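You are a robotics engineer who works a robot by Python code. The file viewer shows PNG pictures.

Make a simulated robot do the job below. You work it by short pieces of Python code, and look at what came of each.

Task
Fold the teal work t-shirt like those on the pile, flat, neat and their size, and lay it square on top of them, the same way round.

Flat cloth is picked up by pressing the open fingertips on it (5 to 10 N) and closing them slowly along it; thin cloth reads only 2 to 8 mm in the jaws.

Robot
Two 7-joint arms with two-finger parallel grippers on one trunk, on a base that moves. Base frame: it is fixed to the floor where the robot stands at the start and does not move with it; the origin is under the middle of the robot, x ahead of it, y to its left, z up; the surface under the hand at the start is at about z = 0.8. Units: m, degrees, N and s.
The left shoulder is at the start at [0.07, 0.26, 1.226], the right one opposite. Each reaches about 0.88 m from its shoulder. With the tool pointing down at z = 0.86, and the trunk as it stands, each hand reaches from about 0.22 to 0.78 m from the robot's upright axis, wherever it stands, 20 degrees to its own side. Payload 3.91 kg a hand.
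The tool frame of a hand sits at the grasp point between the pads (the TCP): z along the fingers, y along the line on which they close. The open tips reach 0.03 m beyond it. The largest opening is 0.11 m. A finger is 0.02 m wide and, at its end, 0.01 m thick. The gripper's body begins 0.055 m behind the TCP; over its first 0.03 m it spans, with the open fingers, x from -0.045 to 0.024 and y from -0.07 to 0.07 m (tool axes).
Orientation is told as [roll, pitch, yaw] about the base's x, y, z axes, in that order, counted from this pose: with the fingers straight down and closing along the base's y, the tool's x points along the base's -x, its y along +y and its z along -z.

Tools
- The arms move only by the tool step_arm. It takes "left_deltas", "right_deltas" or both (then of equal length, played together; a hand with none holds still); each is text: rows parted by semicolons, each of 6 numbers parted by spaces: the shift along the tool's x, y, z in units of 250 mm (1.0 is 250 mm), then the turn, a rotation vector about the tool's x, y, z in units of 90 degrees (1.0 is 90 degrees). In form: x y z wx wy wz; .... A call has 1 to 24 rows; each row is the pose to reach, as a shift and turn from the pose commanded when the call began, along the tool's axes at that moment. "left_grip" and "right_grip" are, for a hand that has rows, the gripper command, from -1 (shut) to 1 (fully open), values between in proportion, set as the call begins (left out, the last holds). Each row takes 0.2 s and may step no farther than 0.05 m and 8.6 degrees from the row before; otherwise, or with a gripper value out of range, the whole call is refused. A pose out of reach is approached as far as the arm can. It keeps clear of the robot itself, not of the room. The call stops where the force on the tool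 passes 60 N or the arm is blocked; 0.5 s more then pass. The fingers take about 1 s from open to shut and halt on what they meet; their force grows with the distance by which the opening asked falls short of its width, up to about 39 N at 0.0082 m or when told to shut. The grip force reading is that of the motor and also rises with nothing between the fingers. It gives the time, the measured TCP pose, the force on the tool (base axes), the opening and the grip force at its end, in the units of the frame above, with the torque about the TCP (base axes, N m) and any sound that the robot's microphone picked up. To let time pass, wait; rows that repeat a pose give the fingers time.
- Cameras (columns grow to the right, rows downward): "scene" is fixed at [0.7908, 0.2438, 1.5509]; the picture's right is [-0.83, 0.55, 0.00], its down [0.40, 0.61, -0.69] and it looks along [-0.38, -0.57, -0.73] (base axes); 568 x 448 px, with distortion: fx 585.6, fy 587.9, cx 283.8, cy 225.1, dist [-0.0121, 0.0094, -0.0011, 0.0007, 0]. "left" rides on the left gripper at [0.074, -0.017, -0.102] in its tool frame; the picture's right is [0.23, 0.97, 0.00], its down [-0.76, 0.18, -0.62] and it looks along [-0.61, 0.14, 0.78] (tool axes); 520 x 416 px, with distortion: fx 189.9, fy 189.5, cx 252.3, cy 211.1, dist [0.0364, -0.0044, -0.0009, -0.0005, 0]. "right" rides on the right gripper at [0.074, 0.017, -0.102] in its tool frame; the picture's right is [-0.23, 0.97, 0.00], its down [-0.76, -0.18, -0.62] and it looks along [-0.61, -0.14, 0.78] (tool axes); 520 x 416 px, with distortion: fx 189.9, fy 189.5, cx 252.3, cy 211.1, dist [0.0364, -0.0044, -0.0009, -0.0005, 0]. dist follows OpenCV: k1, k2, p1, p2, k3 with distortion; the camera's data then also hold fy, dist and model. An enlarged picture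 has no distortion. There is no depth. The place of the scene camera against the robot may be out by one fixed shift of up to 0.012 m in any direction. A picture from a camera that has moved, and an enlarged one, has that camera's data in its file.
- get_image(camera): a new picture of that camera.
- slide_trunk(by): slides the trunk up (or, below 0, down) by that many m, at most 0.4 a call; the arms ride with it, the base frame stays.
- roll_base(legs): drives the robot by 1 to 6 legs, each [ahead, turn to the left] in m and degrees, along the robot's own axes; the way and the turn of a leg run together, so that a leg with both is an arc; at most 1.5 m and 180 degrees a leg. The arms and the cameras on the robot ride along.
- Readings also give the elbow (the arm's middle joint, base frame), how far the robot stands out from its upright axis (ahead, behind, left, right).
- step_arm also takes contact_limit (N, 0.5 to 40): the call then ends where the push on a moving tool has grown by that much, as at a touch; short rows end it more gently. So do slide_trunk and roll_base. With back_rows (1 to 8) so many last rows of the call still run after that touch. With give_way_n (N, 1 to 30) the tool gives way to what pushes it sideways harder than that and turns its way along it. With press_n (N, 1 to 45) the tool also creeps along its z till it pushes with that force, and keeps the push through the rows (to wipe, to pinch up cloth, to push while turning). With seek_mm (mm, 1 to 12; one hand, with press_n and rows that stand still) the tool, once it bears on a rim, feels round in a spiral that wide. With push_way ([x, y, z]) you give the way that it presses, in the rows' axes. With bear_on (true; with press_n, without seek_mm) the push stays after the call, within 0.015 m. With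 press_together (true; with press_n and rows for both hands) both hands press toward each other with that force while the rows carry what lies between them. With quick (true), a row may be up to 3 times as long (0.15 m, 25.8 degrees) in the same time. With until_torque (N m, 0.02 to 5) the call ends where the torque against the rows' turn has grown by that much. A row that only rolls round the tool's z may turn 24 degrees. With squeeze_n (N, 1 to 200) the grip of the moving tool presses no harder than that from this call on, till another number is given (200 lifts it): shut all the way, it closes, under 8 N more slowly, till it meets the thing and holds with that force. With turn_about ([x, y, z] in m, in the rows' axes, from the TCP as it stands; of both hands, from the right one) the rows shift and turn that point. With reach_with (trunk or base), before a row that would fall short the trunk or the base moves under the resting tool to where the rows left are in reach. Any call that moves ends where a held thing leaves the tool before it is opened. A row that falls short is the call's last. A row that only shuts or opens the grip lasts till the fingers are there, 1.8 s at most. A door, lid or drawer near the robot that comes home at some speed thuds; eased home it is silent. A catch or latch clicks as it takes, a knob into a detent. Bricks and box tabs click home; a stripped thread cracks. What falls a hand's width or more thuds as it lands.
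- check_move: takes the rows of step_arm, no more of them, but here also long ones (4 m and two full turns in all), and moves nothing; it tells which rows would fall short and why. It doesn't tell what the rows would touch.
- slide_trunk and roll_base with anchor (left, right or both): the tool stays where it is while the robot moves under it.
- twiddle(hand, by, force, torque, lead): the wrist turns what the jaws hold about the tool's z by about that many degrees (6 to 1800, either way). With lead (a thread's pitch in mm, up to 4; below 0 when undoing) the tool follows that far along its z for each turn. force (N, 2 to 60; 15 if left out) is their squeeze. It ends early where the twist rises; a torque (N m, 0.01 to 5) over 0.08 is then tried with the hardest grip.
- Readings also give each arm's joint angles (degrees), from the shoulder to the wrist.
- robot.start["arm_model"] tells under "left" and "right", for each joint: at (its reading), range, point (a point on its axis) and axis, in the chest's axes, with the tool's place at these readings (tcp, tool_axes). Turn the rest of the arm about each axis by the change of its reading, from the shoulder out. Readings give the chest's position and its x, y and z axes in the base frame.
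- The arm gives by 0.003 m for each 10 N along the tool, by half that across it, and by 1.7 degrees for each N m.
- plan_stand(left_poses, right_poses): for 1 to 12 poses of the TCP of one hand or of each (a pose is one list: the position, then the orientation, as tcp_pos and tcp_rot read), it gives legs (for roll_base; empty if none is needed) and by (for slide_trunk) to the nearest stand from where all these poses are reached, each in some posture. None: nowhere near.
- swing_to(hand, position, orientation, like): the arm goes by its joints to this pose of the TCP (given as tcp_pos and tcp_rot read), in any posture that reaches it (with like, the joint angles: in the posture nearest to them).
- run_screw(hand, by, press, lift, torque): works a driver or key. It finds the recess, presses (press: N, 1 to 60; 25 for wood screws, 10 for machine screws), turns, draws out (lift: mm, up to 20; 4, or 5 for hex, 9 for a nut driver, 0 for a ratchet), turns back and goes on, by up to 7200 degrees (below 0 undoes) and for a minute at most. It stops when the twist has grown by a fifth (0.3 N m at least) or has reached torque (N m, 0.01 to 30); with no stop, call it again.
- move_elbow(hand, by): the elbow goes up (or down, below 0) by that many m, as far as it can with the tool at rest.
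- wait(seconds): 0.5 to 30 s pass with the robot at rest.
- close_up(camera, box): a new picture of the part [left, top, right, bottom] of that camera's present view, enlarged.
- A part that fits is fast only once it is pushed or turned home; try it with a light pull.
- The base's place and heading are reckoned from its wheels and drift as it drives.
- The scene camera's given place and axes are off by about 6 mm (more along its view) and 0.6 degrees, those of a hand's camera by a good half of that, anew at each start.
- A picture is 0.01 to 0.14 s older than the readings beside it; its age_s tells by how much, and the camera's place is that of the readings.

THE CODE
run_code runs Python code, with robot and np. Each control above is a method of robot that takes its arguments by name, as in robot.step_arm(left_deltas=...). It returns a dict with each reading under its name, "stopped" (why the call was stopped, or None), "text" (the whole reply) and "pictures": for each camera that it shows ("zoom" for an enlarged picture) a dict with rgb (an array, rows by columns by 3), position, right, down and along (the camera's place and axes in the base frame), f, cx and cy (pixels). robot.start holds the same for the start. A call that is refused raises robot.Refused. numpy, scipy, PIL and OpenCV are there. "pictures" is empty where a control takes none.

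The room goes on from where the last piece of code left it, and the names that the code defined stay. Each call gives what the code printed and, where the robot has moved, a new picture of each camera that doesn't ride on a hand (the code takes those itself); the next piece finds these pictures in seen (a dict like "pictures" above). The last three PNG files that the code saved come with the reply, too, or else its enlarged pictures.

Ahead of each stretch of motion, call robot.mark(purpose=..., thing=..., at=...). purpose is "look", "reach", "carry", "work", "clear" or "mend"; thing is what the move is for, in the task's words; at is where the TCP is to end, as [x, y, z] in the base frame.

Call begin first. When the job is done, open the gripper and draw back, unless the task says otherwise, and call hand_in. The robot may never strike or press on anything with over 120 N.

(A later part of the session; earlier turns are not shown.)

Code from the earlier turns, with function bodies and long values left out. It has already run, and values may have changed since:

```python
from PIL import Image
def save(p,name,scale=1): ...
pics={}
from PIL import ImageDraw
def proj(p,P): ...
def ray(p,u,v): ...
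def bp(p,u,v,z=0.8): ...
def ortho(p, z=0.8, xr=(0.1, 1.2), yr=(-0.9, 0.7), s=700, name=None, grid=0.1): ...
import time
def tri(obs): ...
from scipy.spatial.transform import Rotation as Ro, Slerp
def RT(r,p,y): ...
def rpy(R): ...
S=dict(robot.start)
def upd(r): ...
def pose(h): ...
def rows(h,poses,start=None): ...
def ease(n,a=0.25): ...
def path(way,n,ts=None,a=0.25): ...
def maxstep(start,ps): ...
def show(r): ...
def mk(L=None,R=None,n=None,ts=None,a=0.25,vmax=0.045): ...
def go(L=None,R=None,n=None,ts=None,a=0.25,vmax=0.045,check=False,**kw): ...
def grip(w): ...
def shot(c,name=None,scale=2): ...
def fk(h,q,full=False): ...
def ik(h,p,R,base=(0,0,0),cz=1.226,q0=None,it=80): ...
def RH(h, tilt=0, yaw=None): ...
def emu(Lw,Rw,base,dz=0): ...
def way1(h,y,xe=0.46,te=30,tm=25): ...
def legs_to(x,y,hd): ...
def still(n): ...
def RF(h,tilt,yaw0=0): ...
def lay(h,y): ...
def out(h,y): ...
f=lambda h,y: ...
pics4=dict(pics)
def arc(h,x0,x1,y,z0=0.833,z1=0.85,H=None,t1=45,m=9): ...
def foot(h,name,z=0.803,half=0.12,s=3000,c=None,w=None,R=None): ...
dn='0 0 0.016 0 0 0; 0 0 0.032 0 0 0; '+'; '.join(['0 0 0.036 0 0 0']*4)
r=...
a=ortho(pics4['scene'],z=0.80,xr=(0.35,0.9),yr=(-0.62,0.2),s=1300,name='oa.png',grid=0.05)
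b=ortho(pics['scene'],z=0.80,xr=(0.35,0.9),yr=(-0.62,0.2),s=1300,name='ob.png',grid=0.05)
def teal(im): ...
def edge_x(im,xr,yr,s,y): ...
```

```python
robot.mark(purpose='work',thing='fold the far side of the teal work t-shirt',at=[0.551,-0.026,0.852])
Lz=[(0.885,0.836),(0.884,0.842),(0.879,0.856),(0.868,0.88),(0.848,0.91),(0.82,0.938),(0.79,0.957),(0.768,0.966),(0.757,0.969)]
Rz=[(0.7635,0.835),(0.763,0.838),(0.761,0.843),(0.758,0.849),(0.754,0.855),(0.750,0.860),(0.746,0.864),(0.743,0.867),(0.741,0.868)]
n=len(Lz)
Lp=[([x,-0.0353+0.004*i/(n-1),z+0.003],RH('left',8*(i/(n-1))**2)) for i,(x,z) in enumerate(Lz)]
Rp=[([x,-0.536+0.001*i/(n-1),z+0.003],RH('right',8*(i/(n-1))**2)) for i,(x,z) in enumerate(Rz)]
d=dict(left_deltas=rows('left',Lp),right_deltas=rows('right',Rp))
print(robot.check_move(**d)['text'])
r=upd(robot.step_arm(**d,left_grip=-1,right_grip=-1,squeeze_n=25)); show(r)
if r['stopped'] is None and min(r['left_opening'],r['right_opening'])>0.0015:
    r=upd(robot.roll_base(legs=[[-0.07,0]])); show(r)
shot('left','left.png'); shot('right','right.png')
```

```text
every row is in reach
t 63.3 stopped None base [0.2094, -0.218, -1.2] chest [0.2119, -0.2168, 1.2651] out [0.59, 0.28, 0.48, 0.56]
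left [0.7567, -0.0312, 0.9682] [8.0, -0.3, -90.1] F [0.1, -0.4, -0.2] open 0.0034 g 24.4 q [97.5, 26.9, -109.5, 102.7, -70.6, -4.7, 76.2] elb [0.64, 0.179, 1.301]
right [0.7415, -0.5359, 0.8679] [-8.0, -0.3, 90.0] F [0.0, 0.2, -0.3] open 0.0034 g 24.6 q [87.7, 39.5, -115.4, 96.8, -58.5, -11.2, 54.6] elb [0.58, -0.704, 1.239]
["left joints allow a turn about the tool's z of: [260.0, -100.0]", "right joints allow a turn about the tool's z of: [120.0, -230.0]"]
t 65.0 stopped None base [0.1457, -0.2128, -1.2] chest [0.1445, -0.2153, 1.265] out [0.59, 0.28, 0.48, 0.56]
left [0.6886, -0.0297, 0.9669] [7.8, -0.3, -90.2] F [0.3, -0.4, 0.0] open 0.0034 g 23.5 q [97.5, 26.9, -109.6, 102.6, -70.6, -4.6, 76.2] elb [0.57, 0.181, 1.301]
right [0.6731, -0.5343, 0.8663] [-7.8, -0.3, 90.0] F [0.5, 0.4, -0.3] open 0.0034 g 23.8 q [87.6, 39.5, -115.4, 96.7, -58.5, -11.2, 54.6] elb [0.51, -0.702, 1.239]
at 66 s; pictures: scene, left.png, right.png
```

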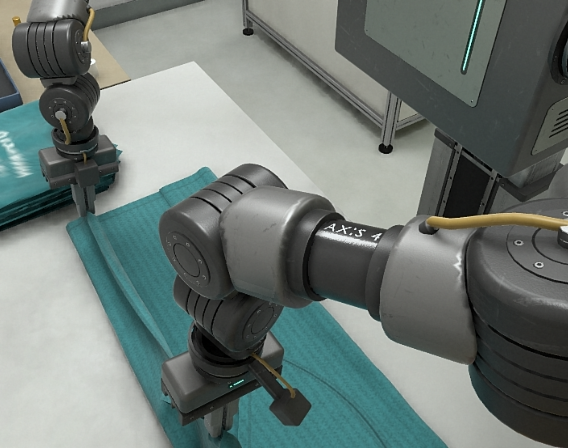

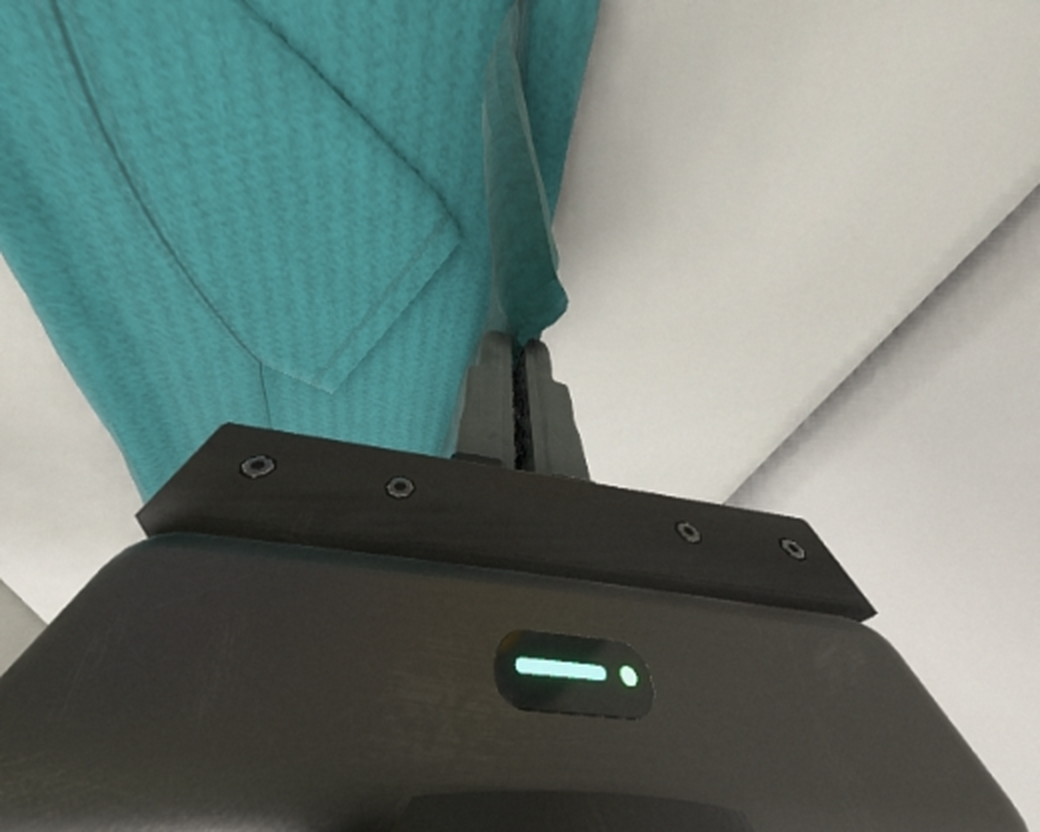

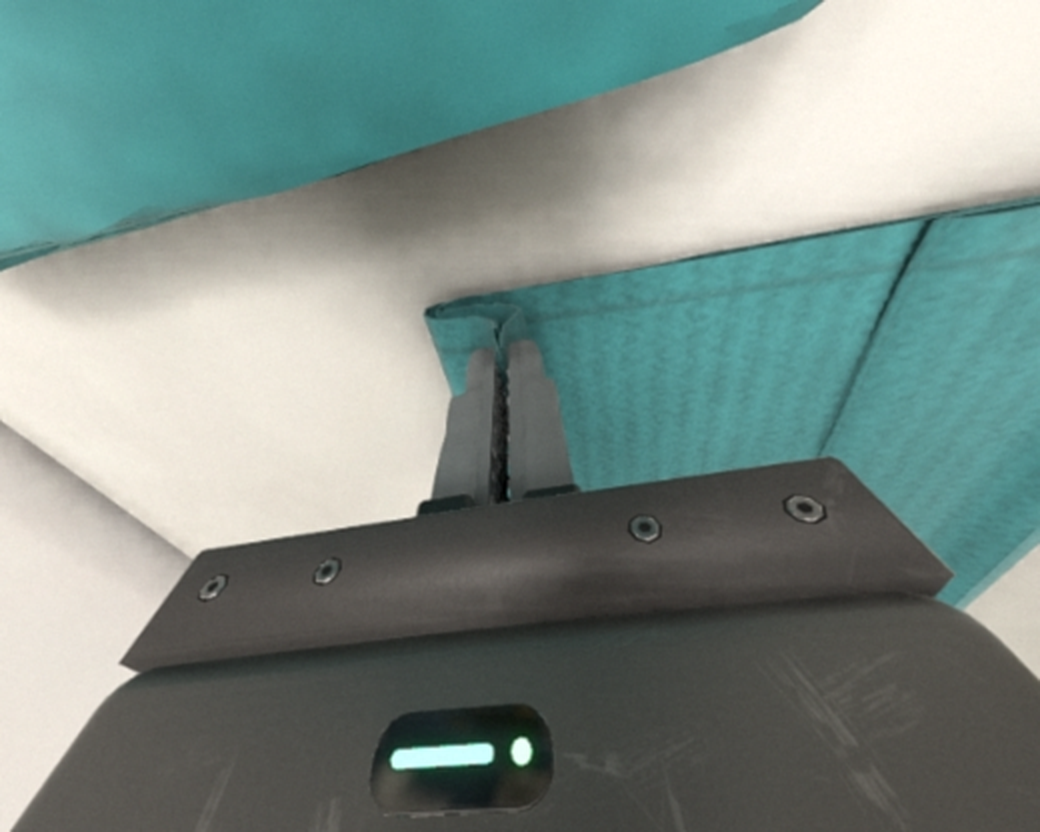

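```python
def fin(t1):
    Lw=[([0.65,-0.028,0.957],RH('left',14)),([0.61,-0.027,0.93],RH('left',21)),([0.575,-0.026,0.89],RH('left',0.85*t1)),([0.553,-0.026,0.854],RH('left',t1))]
    Rw=[([0.665,-0.534,0.864],RH('right',17)),([0.655,-0.5335,0.859],RH('right',27)),([0.645,-0.533,0.852],RH('right',37)),([0.637,-0.533,0.845],RH('right',45))]
    return Lw,Rw
for t1 in(42,38,34,30):
    Lw,Rw=fin(t1)
    Lx=Lw+[(np.array(Lw[-1][0])-0.035*Lw[-1][1][:,2],Lw[-1][1])]; Rx=Rw+[(np.array(Rw[-1][0])-0.035*Rw[-1][1][:,2],Rw[-1][1])]
    t=robot.check_move(left_deltas=rows('left',Lx),right_deltas=rows('right',Rx))['text']; print(t1,t[:160])
    if t.startswith('every'): break
r=go(L=Lw,R=Rw,ts=[0,1,2,3,4],n=9)
shot('left','left.png'); shot('right','right.png'); shot('scene')
ortho(pics['scene'],z=0.80,xr=(0.35,0.9),yr=(-0.62,0.2),s=1300,name='ob.png',grid=0.05)
```

```text
42 left hand would fall short: row 4, 5 (row 4: joint 3, 5 at its end (1 is at the shoulder); short by 0.028 m and 4.0 degrees; another posture of the arm reaches 
38 left hand would fall short: row 4, 5 (row 4: joint 3, 5 at its end (1 is at the shoulder); short by 0.01 m and 1.0 degrees; another posture of the arm reaches t
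34 left hand would fall short: row 5 (row 5: joint 3, 5 at its end (1 is at the shoulder); short by 0.013 m and 1.0 degrees; another posture of the arm reaches the
30 every row is in reach
t 68.4 stopped None base [0.1457, -0.2128, -1.2] chest [0.1419, -0.2148, 1.2642] out [0.53, 0.28, 0.41, 0.63]
left [0.5515, -0.0259, 0.8544] [29.9, 0.0, -90.0] F [-0.3, -0.1, -0.2] open 0.0034 g 23.6 q [85.1, 13.6, -134.1, 130.3, -74.1, -58.5, 123.5] elb [0.589, 0.103, 1.211]
right [0.6348, -0.5335, 0.846] [-45.1, 0.2, 89.9] F [0.3, 0.3, -0.4] open 0.0034 g 24.1 q [69.9, 53.8, -122.3, 117.8, 4.5, -59.4, 13.5] elb [0.424, -0.771, 1.165]
["left joints allow a turn about the tool's z of: [290.0, -50.0]", "right joints allow a turn about the tool's z of: [180.0, -200.0]"]
at 69 s; pictures: scene, left.png, right.png, ob.png
```

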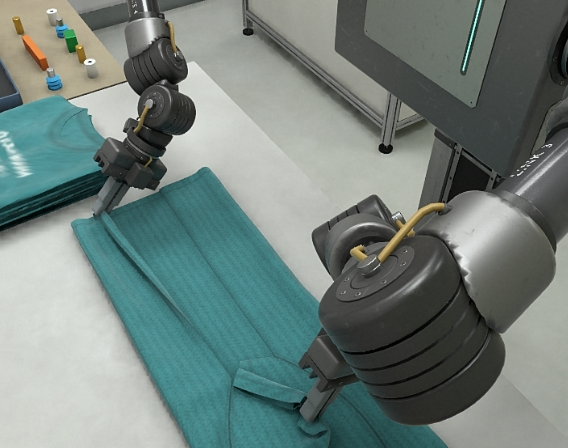

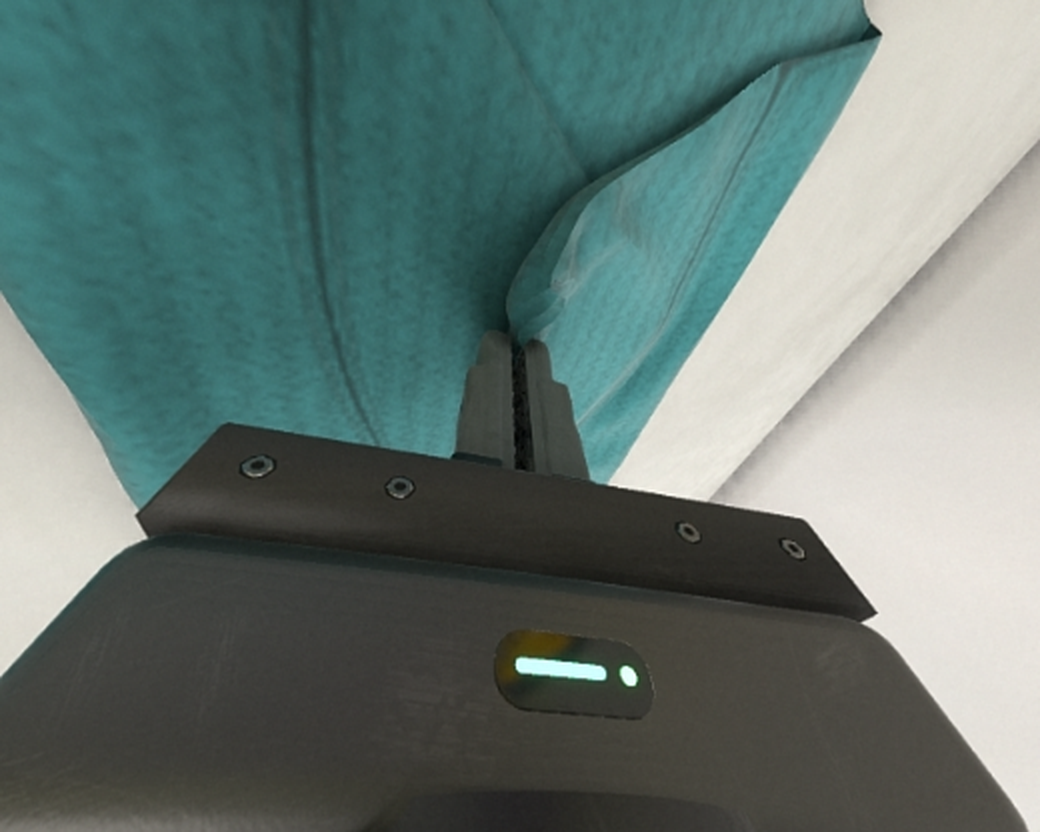

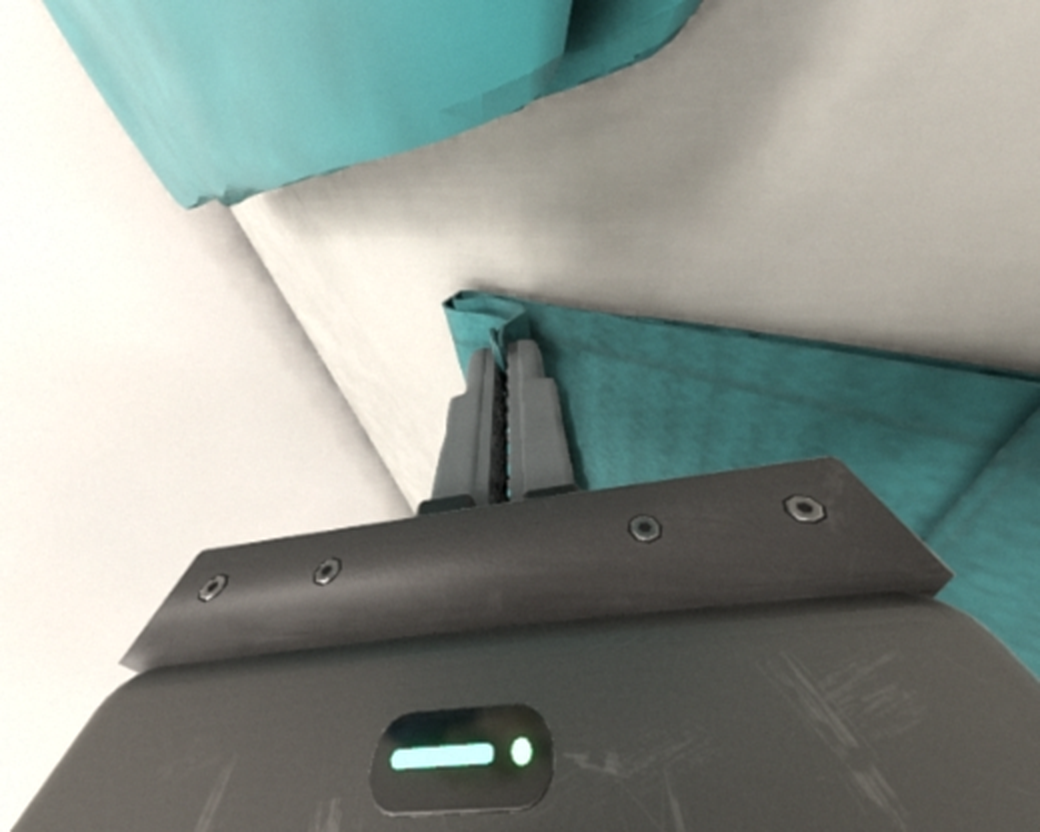

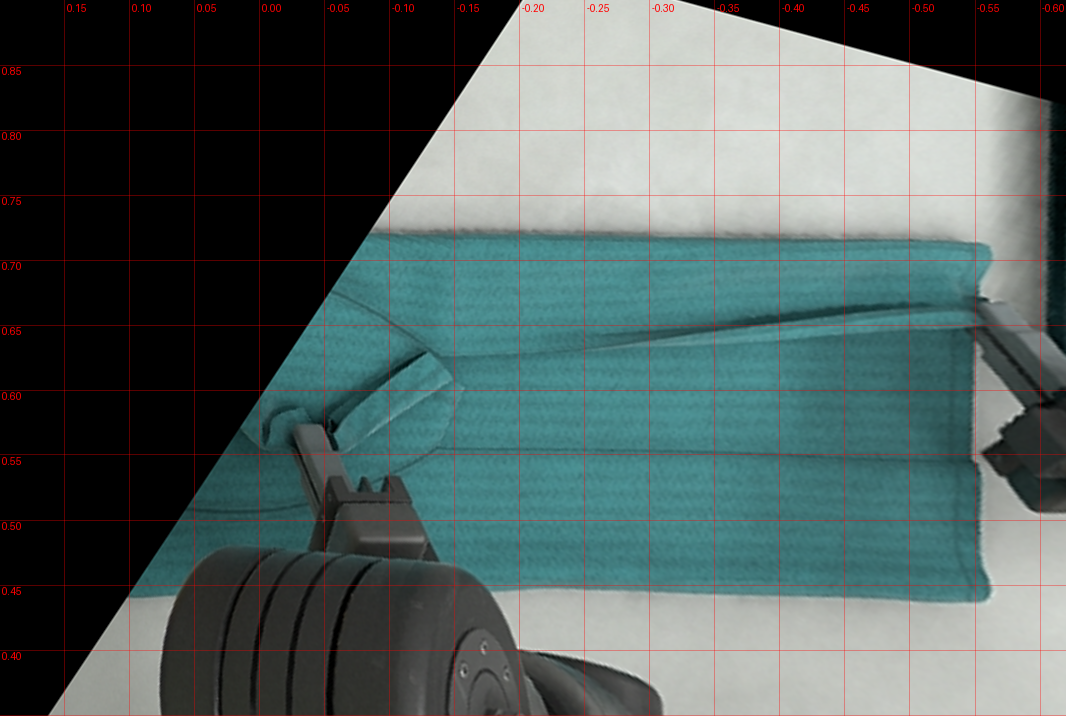

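```python
print('far shoulder corner',bp(pics['left'],880/2,36/2,0.815).round(3),bp(pics['left'],610/2,482/2,0.812).round(3),bp(pics['left'],0,295/2,0.812).round(3))
robot.mark(purpose='clear',thing='teal work t-shirt',at=[0.535,-0.026,0.895])
pl,Rl=pose('left');pr,Rr=pose('right')
Lp=[(pl,Rl)]*2+[(pl+[-0.003,0,0.003],Rl),(pl+[-0.009,0,0.010],RH('left',28)),(pl+[-0.016,0,0.02],RH('left',25)),(pl+[-0.02,0,0.032],RH('left',22)),(pl+[-0.02,0,0.045],RH('left',18))]
Rp=[(pr,Rr)]*2+[(pr+[-0.004,0,0.003],Rr),(pr+[-0.014,0,0.009],Rr),(pr+[-0.027,0,0.018],RH('right',43)),(pr+[-0.036,0,0.031],RH('right',39)),(pr+[-0.04,0,0.046],RH('right',34))]
d=dict(left_deltas=rows('left',Lp),right_deltas=rows('right',Rp))
t=robot.check_move(**d)['text'];print(t)
if t.startswith('every'):
    r=upd(robot.step_arm(**d,left_grip=grip(0.035),right_grip=grip(0.03))); show(r)
shot('left','left.png'); shot('right','right.png'); shot('scene')
ortho(pics['scene'],z=0.80,xr=(0.35,0.9),yr=(-0.62,0.2),s=1300,name='ob.png',grid=0.05)
```

```text
far shoulder corner [0.716 0.101 0.815] [ 0.723 -0.172  0.812] [ 0.442 -0.009  0.812]
every row is in reach
t 71.9 stopped None base [0.1457, -0.2128, -1.2] chest [0.1418, -0.2147, 1.2642] out [0.51, 0.28, 0.44, 0.62]
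left [0.5313, -0.0259, 0.8995] [18.3, -0.2, -90.2] F [-0.3, -0.1, -0.1] open 0.0354 g 0.0 q [92.7, 19.3, -126.6, 136.7, -70.5, -40.1, 116.4] elb [0.585, 0.137, 1.263]
right [0.5951, -0.5322, 0.8923] [-34.1, 0.0, 89.9] F [0.2, 0.0, -0.4] open 0.0302 g 0.1 q [85.0, 52.3, -121.3, 128.4, -43.5, -54.4, 57.4] elb [0.45, -0.765, 1.226]
["left joints allow a turn about the tool's z of: [290.0, -50.0]", "right joints allow a turn about the tool's z of: [110.0, -230.0]"]
at 72 s; pictures: scene, left.png, right.png, ob.png
```

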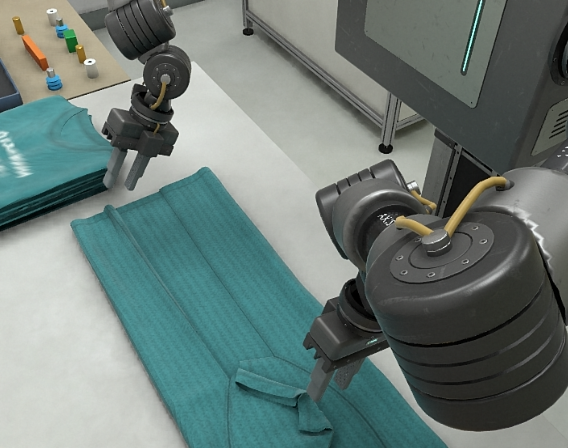

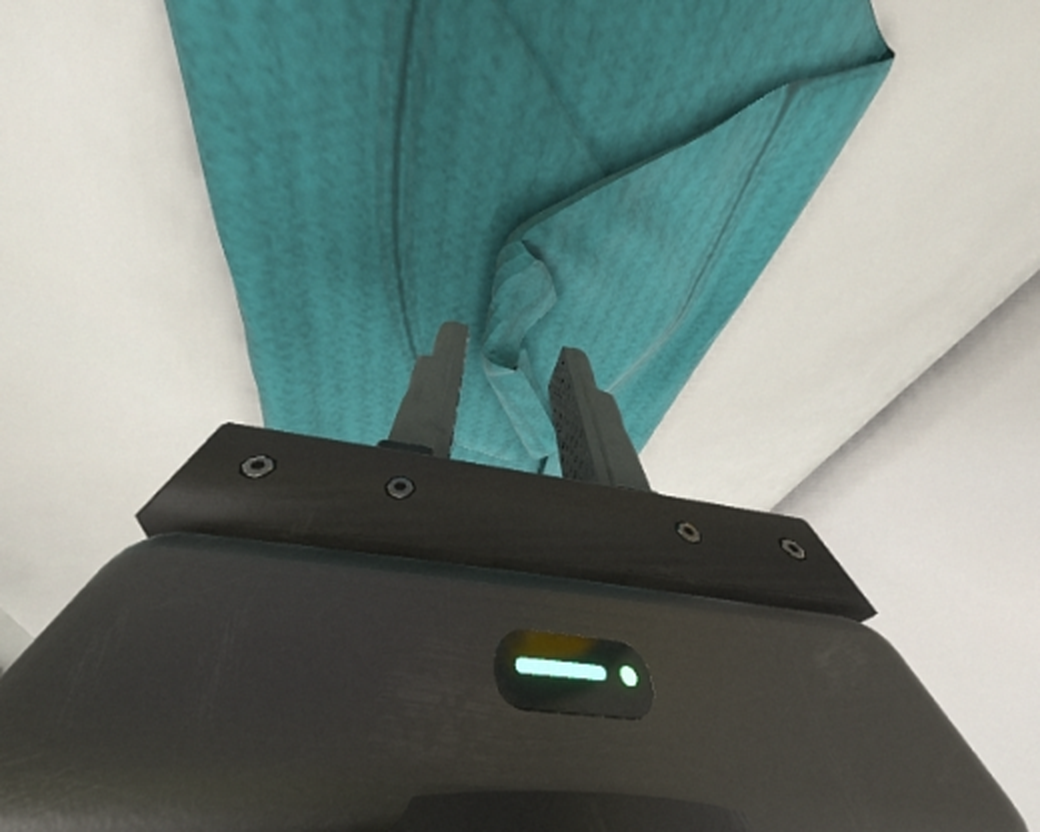

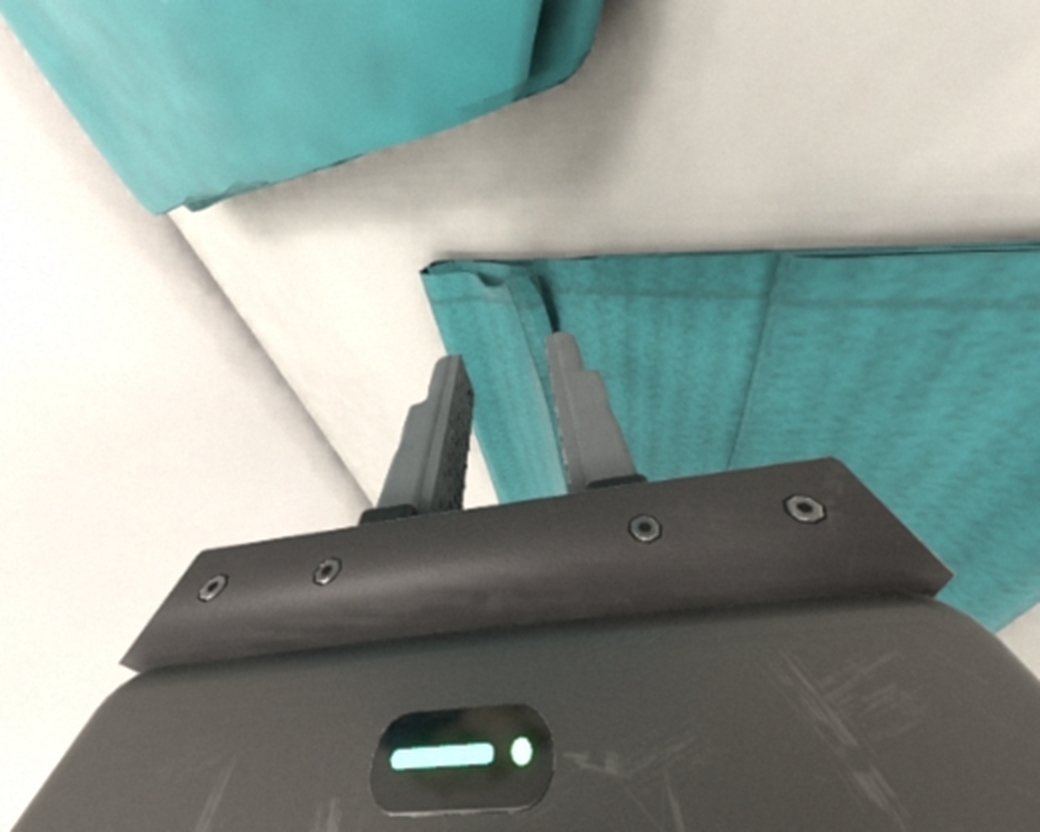

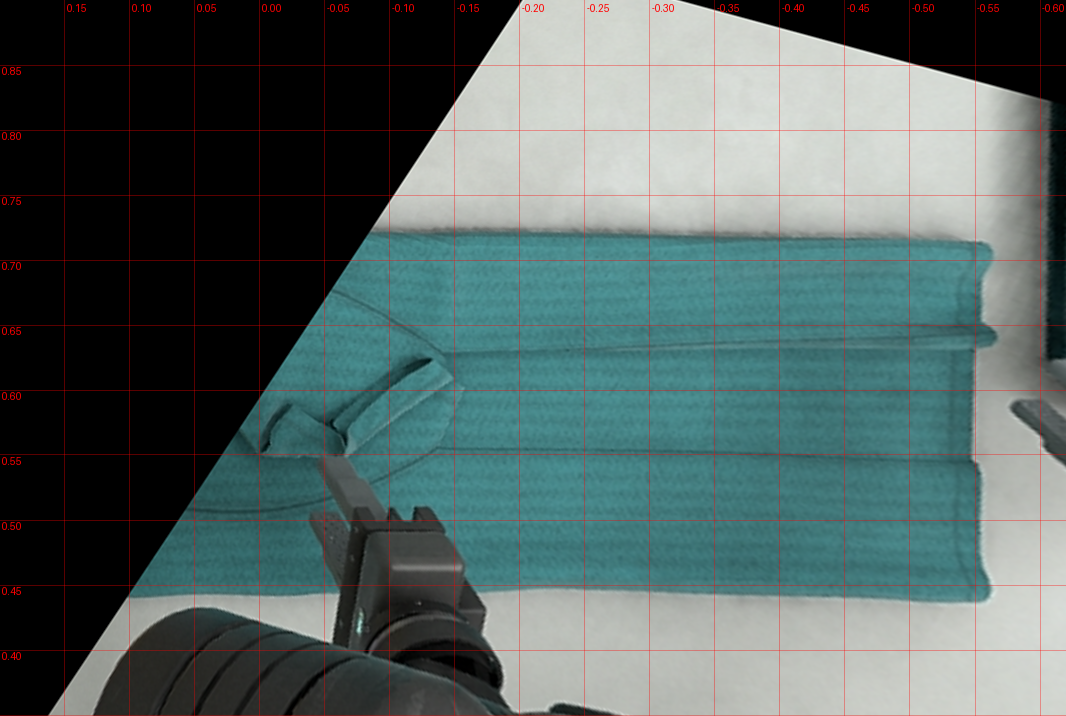

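```python
zs=robot.close_up(camera='scene',box=[220,340,360,448])['pictures']['zoom']; save(zs,'za.png',1.5)
zl=robot.close_up(camera='left',box=[200,90,340,250])['pictures']['zoom']; save(zl,'zb.png',1.5)
zr=robot.close_up(camera='right',box=[195,110,315,210])['pictures']['zoom']; save(zr,'zc.png',1.5)
```

```text
at 72 s; pictures: za.png, zb.png, zc.png
```

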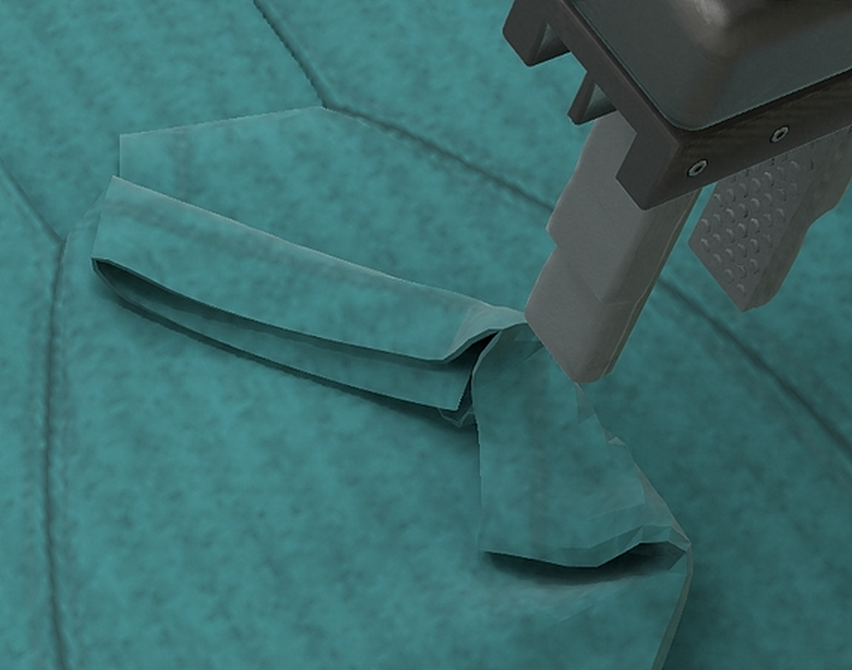

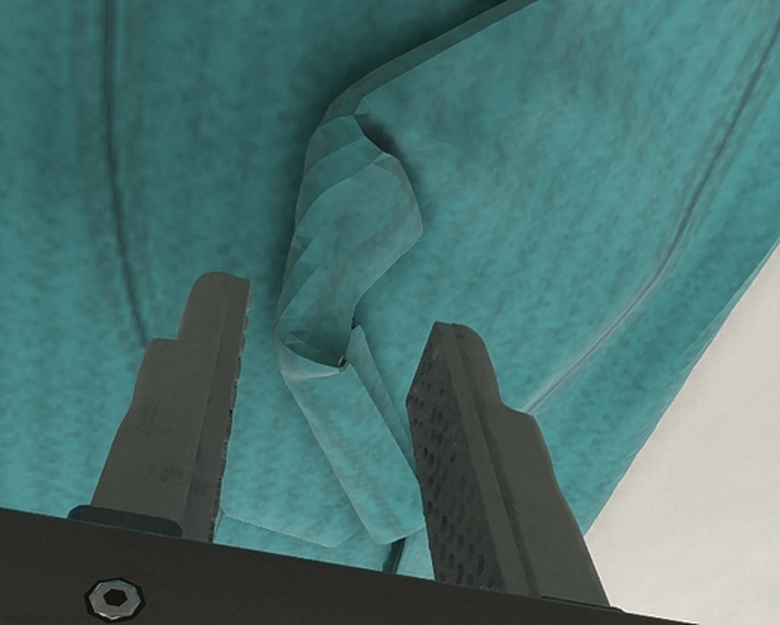

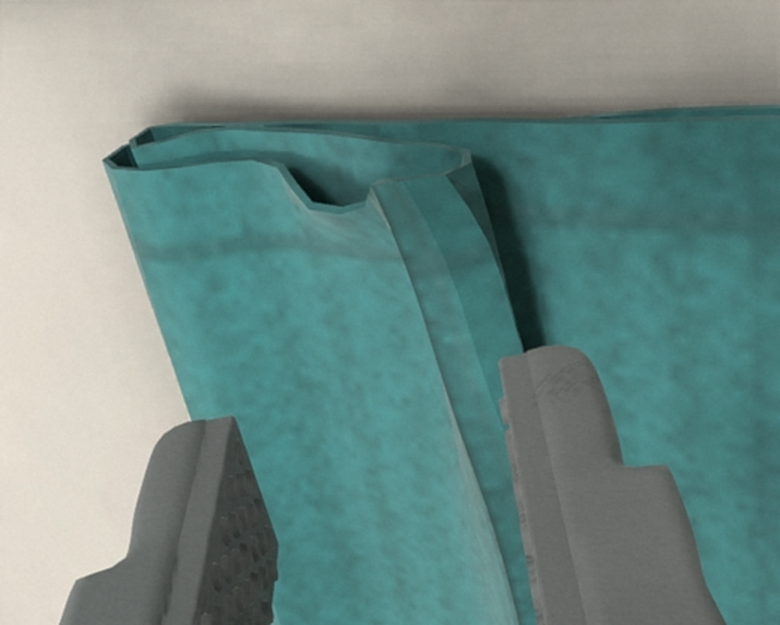

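```python
k=1.5
for n,a,b in(('ear',(483,551),(422,232)),('crumple',(497,330),(345,366)),('slvA corner',(121,134),(335,547)),('pitA',(325,106),(218,512)),('cuff end',(114,177),(380,543)),('fold',(688,545),(355,115))):
    print(n,tri([(zs,a[0]/k,a[1]/k),(zl,b[0]/k,b[1]/k)]))
ortho(pics['left'],z=0.815,xr=(0.42,0.75),yr=(-0.2,0.12),s=2600,name='o_left.png',grid=0.02)
ortho(zs,z=0.815,xr=(0.42,0.75),yr=(-0.2,0.12),s=2600,name='ob.png',grid=0.02)
```

```text
ear (array([ 0.5908, -0.0217,  0.81  ]), array([0.0012, 0.0012]))
crumple (array([ 0.5665, -0.0516,  0.8343]), array([0.0005, 0.0005]))
slvA corner (array([ 0.6018, -0.156 ,  0.8029]), array([0.0013, 0.0013]))
pitA (array([ 0.554 , -0.1407,  0.7942]), array([0.0021, 0.0021]))
cuff end (array([ 0.612 , -0.1406,  0.8162]), array([0.0017, 0.0017]))
fold (array([0.5574, 0.0071, 0.8225]), array([0.0001, 0.0001]))
at 72 s; pictures: o_left.png, ob.png
```

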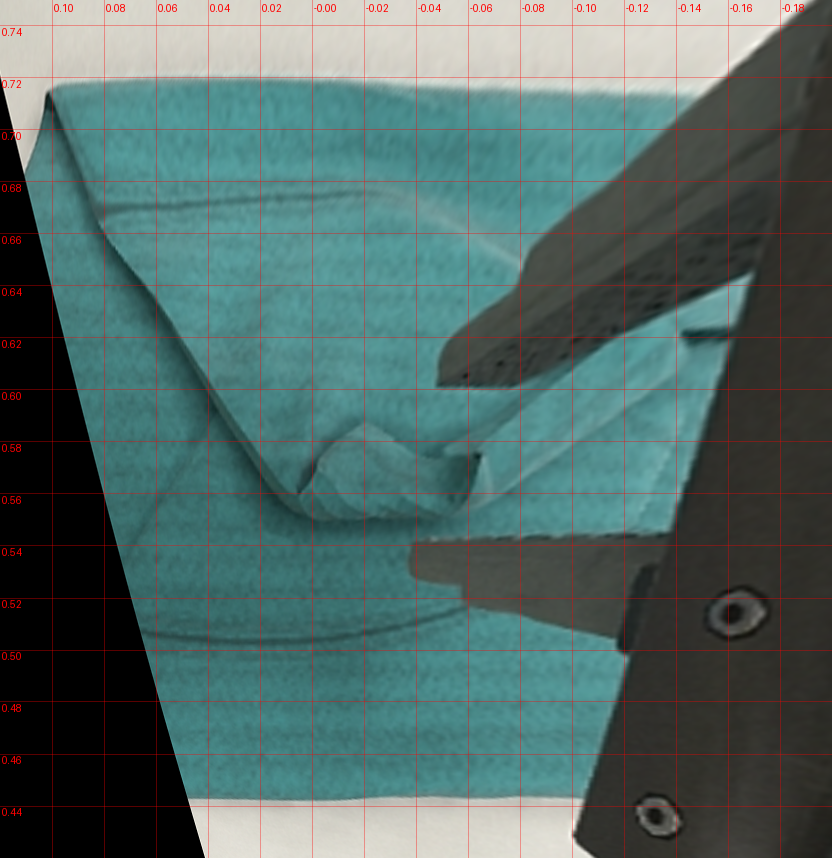

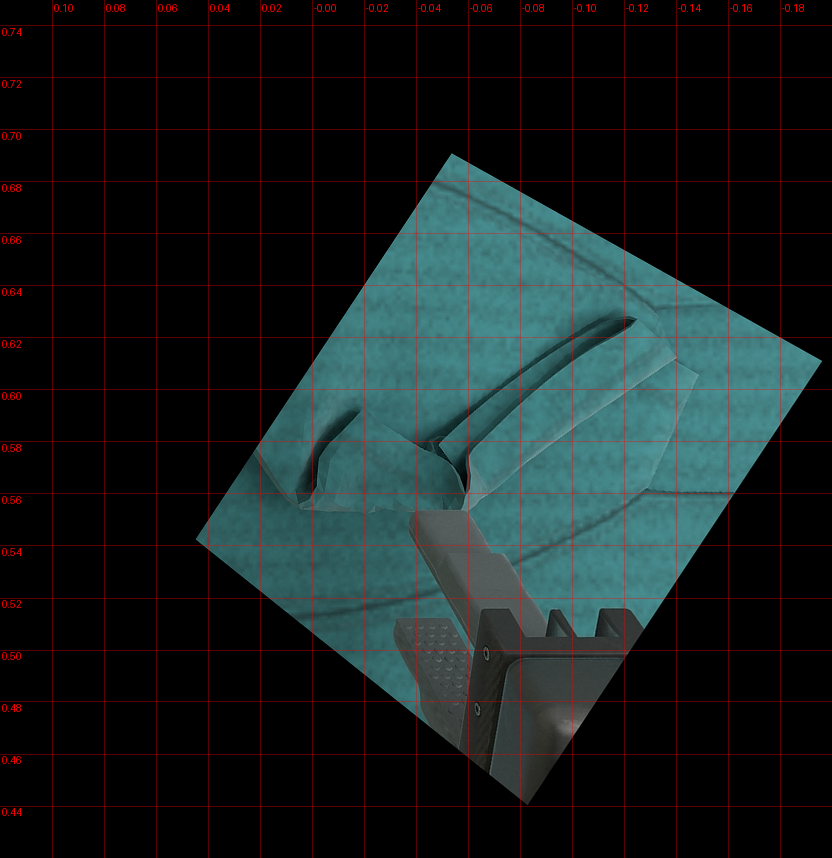

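```python
def RY(yaw,tilt=0):
    # closing along base y; tilt>0: fingers point to -y
    return Ro.from_euler('x',-tilt,degrees=True).as_matrix()@RT(0,0,yaw)
print(RY(0,30)[:,2])
def half(xn,xf,yl,yr,te=35,ts=0):
    P=[(-0.53,0.90,0),(-0.53,0.828,ts),(-0.47,0.97,0),(-0.35,1.08,0),(-0.21,1.11,5),(-0.08,1.08,15),(0.03,0.98,te*0.8),(0.10,0.865,te),(0.15,0.87,te)]
    return [([xn+0.02*(y+0.53),y,z],RY(yl,t)) for y,z,t in P],[([xf+0.02*(y+0.53),y,z],RY(yr,t)) for y,z,t in P]
import re
def brief(t):
    return ' | '.join(re.sub(r'\(1 is at the shoulder\)|hand would fall short|; with reach_with.*','',l)[:130] for l in t.split('\n'))
for yl in(-179,):
  for base in[(0.05,-0.45,0),(0.05,-0.45,20),(0.1,-0.45,20),(0.1,-0.4,20),(0.1,-0.35,10),(0.1,-0.35,30),(0.15,-0.3,30),(0.15,-0.3,45),(0.1,-0.2,45),(0.1,-0.213,20),(0.1,-0.213,0),(0.0,-0.3,20)]:
    Lw,Rw=half(0.452,0.683,yl,179)
    print(yl,base,brief(emu(Lw,Rw,base,0)))
```

```text
[ 0.        -0.5       -0.8660254]
-179 (0.05, -0.45, 0) right : row 4, 5, 6, 7, 8, 9 (row 4: joint 2, 3 at its end ; short by 0.081 m and 0.0 degrees; no clear posture reaches the last p
-179 (0.05, -0.45, 20) left : row 1, 2, 3 (row 1: joint 2, 5 at its end ; short by 0.054 m and 15.0 degrees; another posture of the arm reaches the last  | right : row 5, 6, 7, 8, 9 (row 5: joint 3 at its end ; short by 0.064 m and 3.0 degrees; no clear posture reaches the last pose fr
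-179 (0.1, -0.45, 20) left : row 1, 2, 3 (row 1: joint 2, 5 at its end ; short by 0.051 m and 14.0 degrees; another posture of the arm reaches the last  | right : row 5, 6, 7, 8, 9 (row 5: joint 2 at its end ; short by 0.024 m and 1.0 degrees; no clear posture reaches the last pose fr
-179 (0.1, -0.4, 20) left : row 1, 2, 3, 4 (row 1: joint 2, 5 at its end ; short by 0.1 m and 24.0 degrees; another posture of the arm reaches the last | right : row 6, 7, 8, 9 (row 6: the arm would meet the robot's body; short by 0.118 m and 9.0 degrees; no clear posture reaches the
-179 (0.1, -0.35, 10) left : row 1, 2, 3, 4 (row 1: joint 2, 5 at its end ; short by 0.087 m and 20.0 degrees; another posture of the arm reaches the la | right : row 5, 6, 7, 8, 9 (row 5: the arm would meet the robot's body; short by 0.01 m and 0.0 degrees; no clear posture reaches t
-179 (0.1, -0.35, 30) left : row 1, 2, 3, 4 (row 1: joint 2, 5 at its end ; short by 0.217 m and 47.0 degrees; another posture of the arm reaches the la | right : row 6, 7, 8, 9 (row 6: joint 3 at its end ; short by 0.035 m and 3.0 degrees; no clear posture reaches the last pose from 
-179 (0.15, -0.3, 30) left : row 1, 2, 3, 4, 5 (row 1: joint 2, 5 at its end ; short by 0.279 m and 56.0 degrees; another posture of the arm reaches the | right : row 7, 8, 9 (row 7: joint 2, 3, 5 at its end ; short by 0.112 m and 10.0 degrees; no clear posture reaches the last pose f
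-179 (0.15, -0.3, 45) left : row 1, 2, 3, 4, 5 (row 1: joint 2, 5 at its end ; short by 0.383 m and 78.0 degrees; another posture of the arm reaches the | right : row 6, 7, 8, 9 (row 6: joint 2, 5 at its end ; short by 0.083 m and 6.0 degrees; no clear posture reaches the last pose fr
-179 (0.1, -0.2, 45) left : row 1, 2, 3, 4, 5, 6 (row 1: joint 2, 5 at its end ; short by 0.5 m and 88.0 degrees; another posture of the arm reaches th | right : row 6, 7, 8, 9 (row 6: joint 2, 5 at its end ; short by 0.011 m and 1.0 degrees; no clear posture reaches the last pose fr
-179 (0.1, -0.213, 20) left : row 1, 2, 3, 4, 5 (row 1: joint 2, 5 at its end ; short by 0.298 m and 52.0 degrees; another posture of the arm reaches the | right : row 7, 8, 9 (row 7: joint 2, 3, 5 at its end ; short by 0.125 m and 11.0 degrees; no clear posture reaches the last pose f
-179 (0.1, -0.213, 0) left : row 1, 2, 3, 4 (row 1: joint 2, 5 at its end ; short by 0.156 m and 28.0 degrees; another posture of the arm reaches the la | right : row 6, 7, 8, 9 (row 6: joint 2 at its end ; short by 0.108 m and 8.0 degrees; no clear posture reaches the last pose from 
-179 (0.0, -0.3, 20) left : row 1, 2, 3, 4 (row 1: joint 2, 5 at its end ; short by 0.205 m and 40.0 degrees; another posture of the arm reaches the la | right : row 5, 6, 7, 8, 9 (row 5: joint 3 at its end ; short by 0.008 m and 0.0 degrees; no clear posture reaches the last pose fr
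at 72 s; pictures: scene
```

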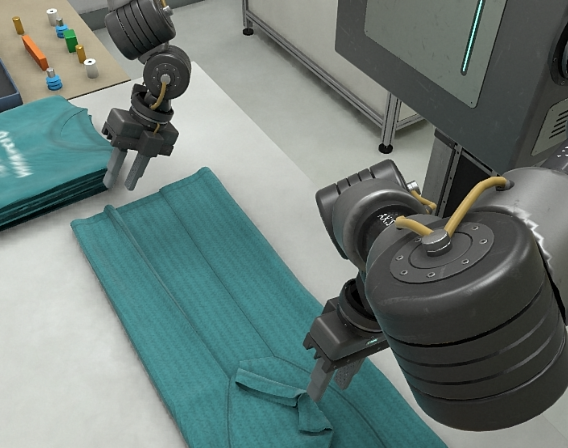

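```python
t0=time.time()
def okpath(h,W,dz=0):
    t=emu(W if h=='left' else None,W if h=='right' else None,(0,0,0),dz)
    return t
def mapit(h,z,yaw,dz=0,tilt=0):
    sg=1 if h=='left' else -1
    print(h,'z',z,'yaw',yaw,'dz',dz,'tilt',tilt)
    for x in(0.35,0.42,0.5,0.58,0.64,0.69):
        ys=np.arange(0.15,-0.36,-0.05)*sg
        W=[([0.55,0.2*sg,1.0],RT(0,0,-120*sg)),([x,0.2*sg,z],RY(yaw,tilt))]+[([x,y,z],RY(yaw,tilt)) for y in ys]
        t=okpath(h,W,dz)
        m=re.search(r'row ([\d, ]+) \(row \d+: ([^;(]*)',t)
        bad=[int(v) for v in m.group(1).split(',')] if m else []
        print('  ',x,' '.join(('  . ' if i+3 in bad else '%4d'%round(y*100)) for i,y in enumerate(ys)),m.group(2) if m else t[:40])
mapit('left',0.83,-160); mapit('left',1.07,-170)
mapit('right',0.83,200); mapit('right',1.07,180); mapit('right',0.86,155,tilt=25)
print(time.time()-t0)
```

```text
left z 0.83 yaw -160 dz 0 tilt 0
   0.35   15   10    5    0   -5  -10   .    .    .    .    .  the arm would meet the robot's body
   0.42   15   10    5    0   -5  -10   .    .    .    .    .  joint 2 at its end 
   0.5   15   10    5    0   -5  -10   .    .    .    .    .  joint 2 at its end 
   0.58   15   10    5    0   -5   .    .    .    .    .    .  joint 2 at its end 
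   0.64   15   10    5   .    .    .    .    .    .    .    .  joint 3 at its end 
   0.69   .    .    .    .    .    .    .    .    .    .    .  joint 3 at its end 
left z 1.07 yaw -170 dz 0 tilt 0
   0.35   15   10    5    0   -5  -10   .    .    .    .    .  the arm would meet the robot's body
   0.42   15   10    5    0   -5  -10  -15   .    .    .    .  joint 2, 5 at its end 
   0.5   15   10    5    0   -5  -10   .    .    .    .    .  the arm would meet the robot's body
   0.58   15   10    5    0   -5   .    .    .    .    .    .  joint 2 at its end 
   0.64   15   10    5    0   .    .    .    .    .    .    .  joint 2, 3 at its end 
   0.69   15   .    .    .    .    .    .    .    .    .    .  joint 3 at its end 
right z 0.83 yaw 200 dz 0 tilt 0
   0.35  -15  -10   -5    0    5   .    .    .    .    .    .  the arm would meet the other arm
   0.42  -15  -10   -5    0    5   10   .    .    .    .    .  the arm would meet the other arm
   0.5  -15  -10   -5    0    5   10   .    .    .    .    .  joint 2 at its end 
   0.58  -15  -10   -5    0    5   .    .    .    .    .    .  joint 2 at its end 
   0.64  -15  -10   -5   .    .    .    .    .    .    .    .  joint 3 at its end 
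   0.69   .    .    .    .    .    .    .    .    .    .    .  joint 3 at its end 
right z 1.07 yaw 180 dz 0 tilt 0
   0.35  -15  -10   -5    0    5   .    .    .    .    .    .  the arm would meet the other arm
   0.42  -15  -10   -5    0    5   .    .    .    .    .    .  the arm would meet the other arm
   0.5  -15  -10   -5    0    5   10   .    .    .    .    .  the arm would meet the robot's body
   0.58  -15  -10   -5    0    5   .    .    .    .    .    .  joint 2 at its end 
   0.64  -15  -10   -5    0   .    .    .    .    .    .    .  joint 2, 3 at its end 
   0.69  -15  -10   .    .    .    .    .    .    .    .    .  joint 3 at its end 
right z 0.86 yaw 155 dz 0 tilt 25
   0.35  -15  -10   -5   .    .    .    .    .    .    .    .  the arm would meet the other arm
   0.42  -15  -10   -5   .    .    .    .    .    .    .    .  the arm would meet the other arm
   0.5  -15  -10   -5   .    .    .    .    .    .    .    .  joint 2, 5 at its end 
   0.58  -15  -10   .    .    .    .    .    .    .    .    .  joint 2 at its end 
   0.64   .    .    .    .    .    .    .    .    .    .    .  joint 3 at its end 
   0.69   .    .    .    .    .    .    .    .    .    .    .  joint 3 at its end 
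9.672163486480713
at 72 s; pictures: scene
```

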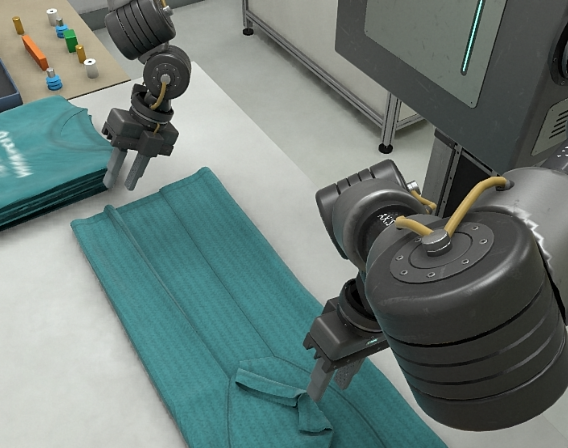

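```python
Rs=RT(0,0,-162)
Lw=[([0.585,-0.042,0.905],RT(0,-6,-135)),([0.615,-0.055,0.885],RT(0,0,-158)),([0.618,-0.056,0.8445],Rs)]
go(L=Lw,ts=[0,6,9,11.5],n=14,check=True)
print(robot.check_move(left_deltas=rows('left',Lw+[([0.51,-0.072,0.8445],Rs)]))['text'])
robot.mark(purpose='work',thing='smooth the sleeve of the teal work t-shirt',at=[0.565,-0.064,0.8445])
r=go(L=Lw,ts=[0,6,9,11.5],n=14,left_grip=grip(0.055))
shot('left','l0.png')
r=go(L=[([0.572,-0.063,0.8445],Rs)],n=6)
shot('left','left.png'); zs=robot.close_up(camera='scene',box=[170,320,360,448])['pictures']['zoom']; save(zs,'za.png',1.5)
```

```text
14 [[0.016, 8.885]] every row is in reach
every row is in reach
Traceback (most recent call last):
  File "code39", line 7, in <module>
    r=go(L=Lw,ts=[0,6,9,11.5],n=14,left_grip=grip(0.055))
  File "code5", line 52, in go
    r=upd(robot.step_arm(**d,**kw)); show(r); return r
          ~~~~~~~~~~~~~~^^^^^^^^^^
Refused: row 4 steps farther than a row can; nothing moved
at 72 s; pictures: scene
```

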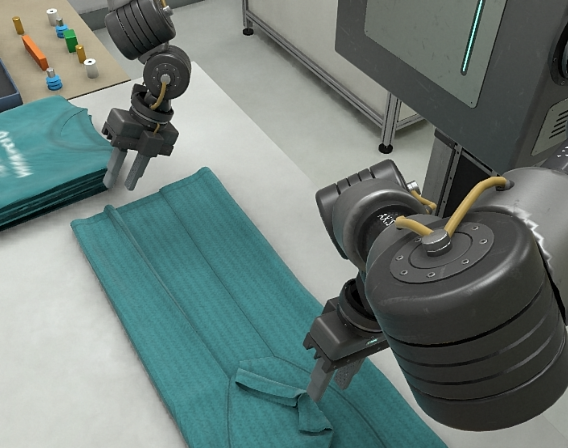

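```python
print(rpy(pose('left')[1]))
Lw=[([0.585,-0.042,0.905],Ro.from_euler('y',-7,degrees=True).as_matrix()@RT(0,0,-132)),([0.615,-0.055,0.885],RT(0,0,-158)),([0.618,-0.056,0.8445],Rs)]
go(L=Lw,ts=[0,5.5,9,11.5],n=15,check=True)
r=go(L=Lw,ts=[0,5.5,9,11.5],n=15,left_grip=grip(0.055))
shot('left','l0.png')
r=go(L=[([0.572,-0.063,0.8445],Rs)],n=6)
shot('left','left.png'); zs=robot.close_up(camera='scene',box=[170,320,360,448])['pictures']['zoom']; save(zs,'za.png',1.5)
```

```text
[ 18.3  -0.2 -90.2]
15 [[0.014, 7.918]] every row is in reach
t 75.2 stopped None base [0.1457, -0.2128, -1.2] chest [0.1419, -0.2151, 1.2649] out [0.56, 0.28, 0.43, 0.62]
left [0.6175, -0.0559, 0.8446] [-0.2, -0.1, -161.7] F [-0.3, 0.1, 0.0] open 0.0554 g 0.1 q [89.4, 18.8, -124.3, 101.5, -56.4, -6.9, 10.3] elb [0.586, 0.133, 1.244]
right [0.5951, -0.5323, 0.8921] [-34.0, -0.1, 90.0] F [0.0, 0.0, -0.3] open 0.0302 g 0.0 q [84.9, 52.3, -121.3, 128.4, -43.4, -54.5, 57.2] elb [0.45, -0.765, 1.226]
["left joints allow a turn about the tool's z of: [190.0, -170.0]"]
t 76.8 stopped None base [0.1457, -0.2128, -1.2] chest [0.1419, -0.2151, 1.2649] out [0.52, 0.28, 0.43, 0.62]
left [0.5722, -0.0629, 0.8444] [-0.2, 0.0, -162.2] F [-0.2, 0.1, -0.1] open 0.0554 g 0.1 q [88.4, 18.8, -123.8, 110.4, -58.1, -12.7, 17.5] elb [0.585, 0.133, 1.237]
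right [0.5952, -0.5323, 0.8922] [-34.0, 0.0, 90.0] F [-0.1, -0.1, -0.3] open 0.0302 g 0.0 q [84.9, 52.3, -121.3, 128.4, -43.4, -54.5, 57.2] elb [0.45, -0.765, 1.226]
["left joints allow a turn about the tool's z of: [190.0, -160.0]"]
at 77 s; pictures: scene, l0.png, left.png, za.png
```

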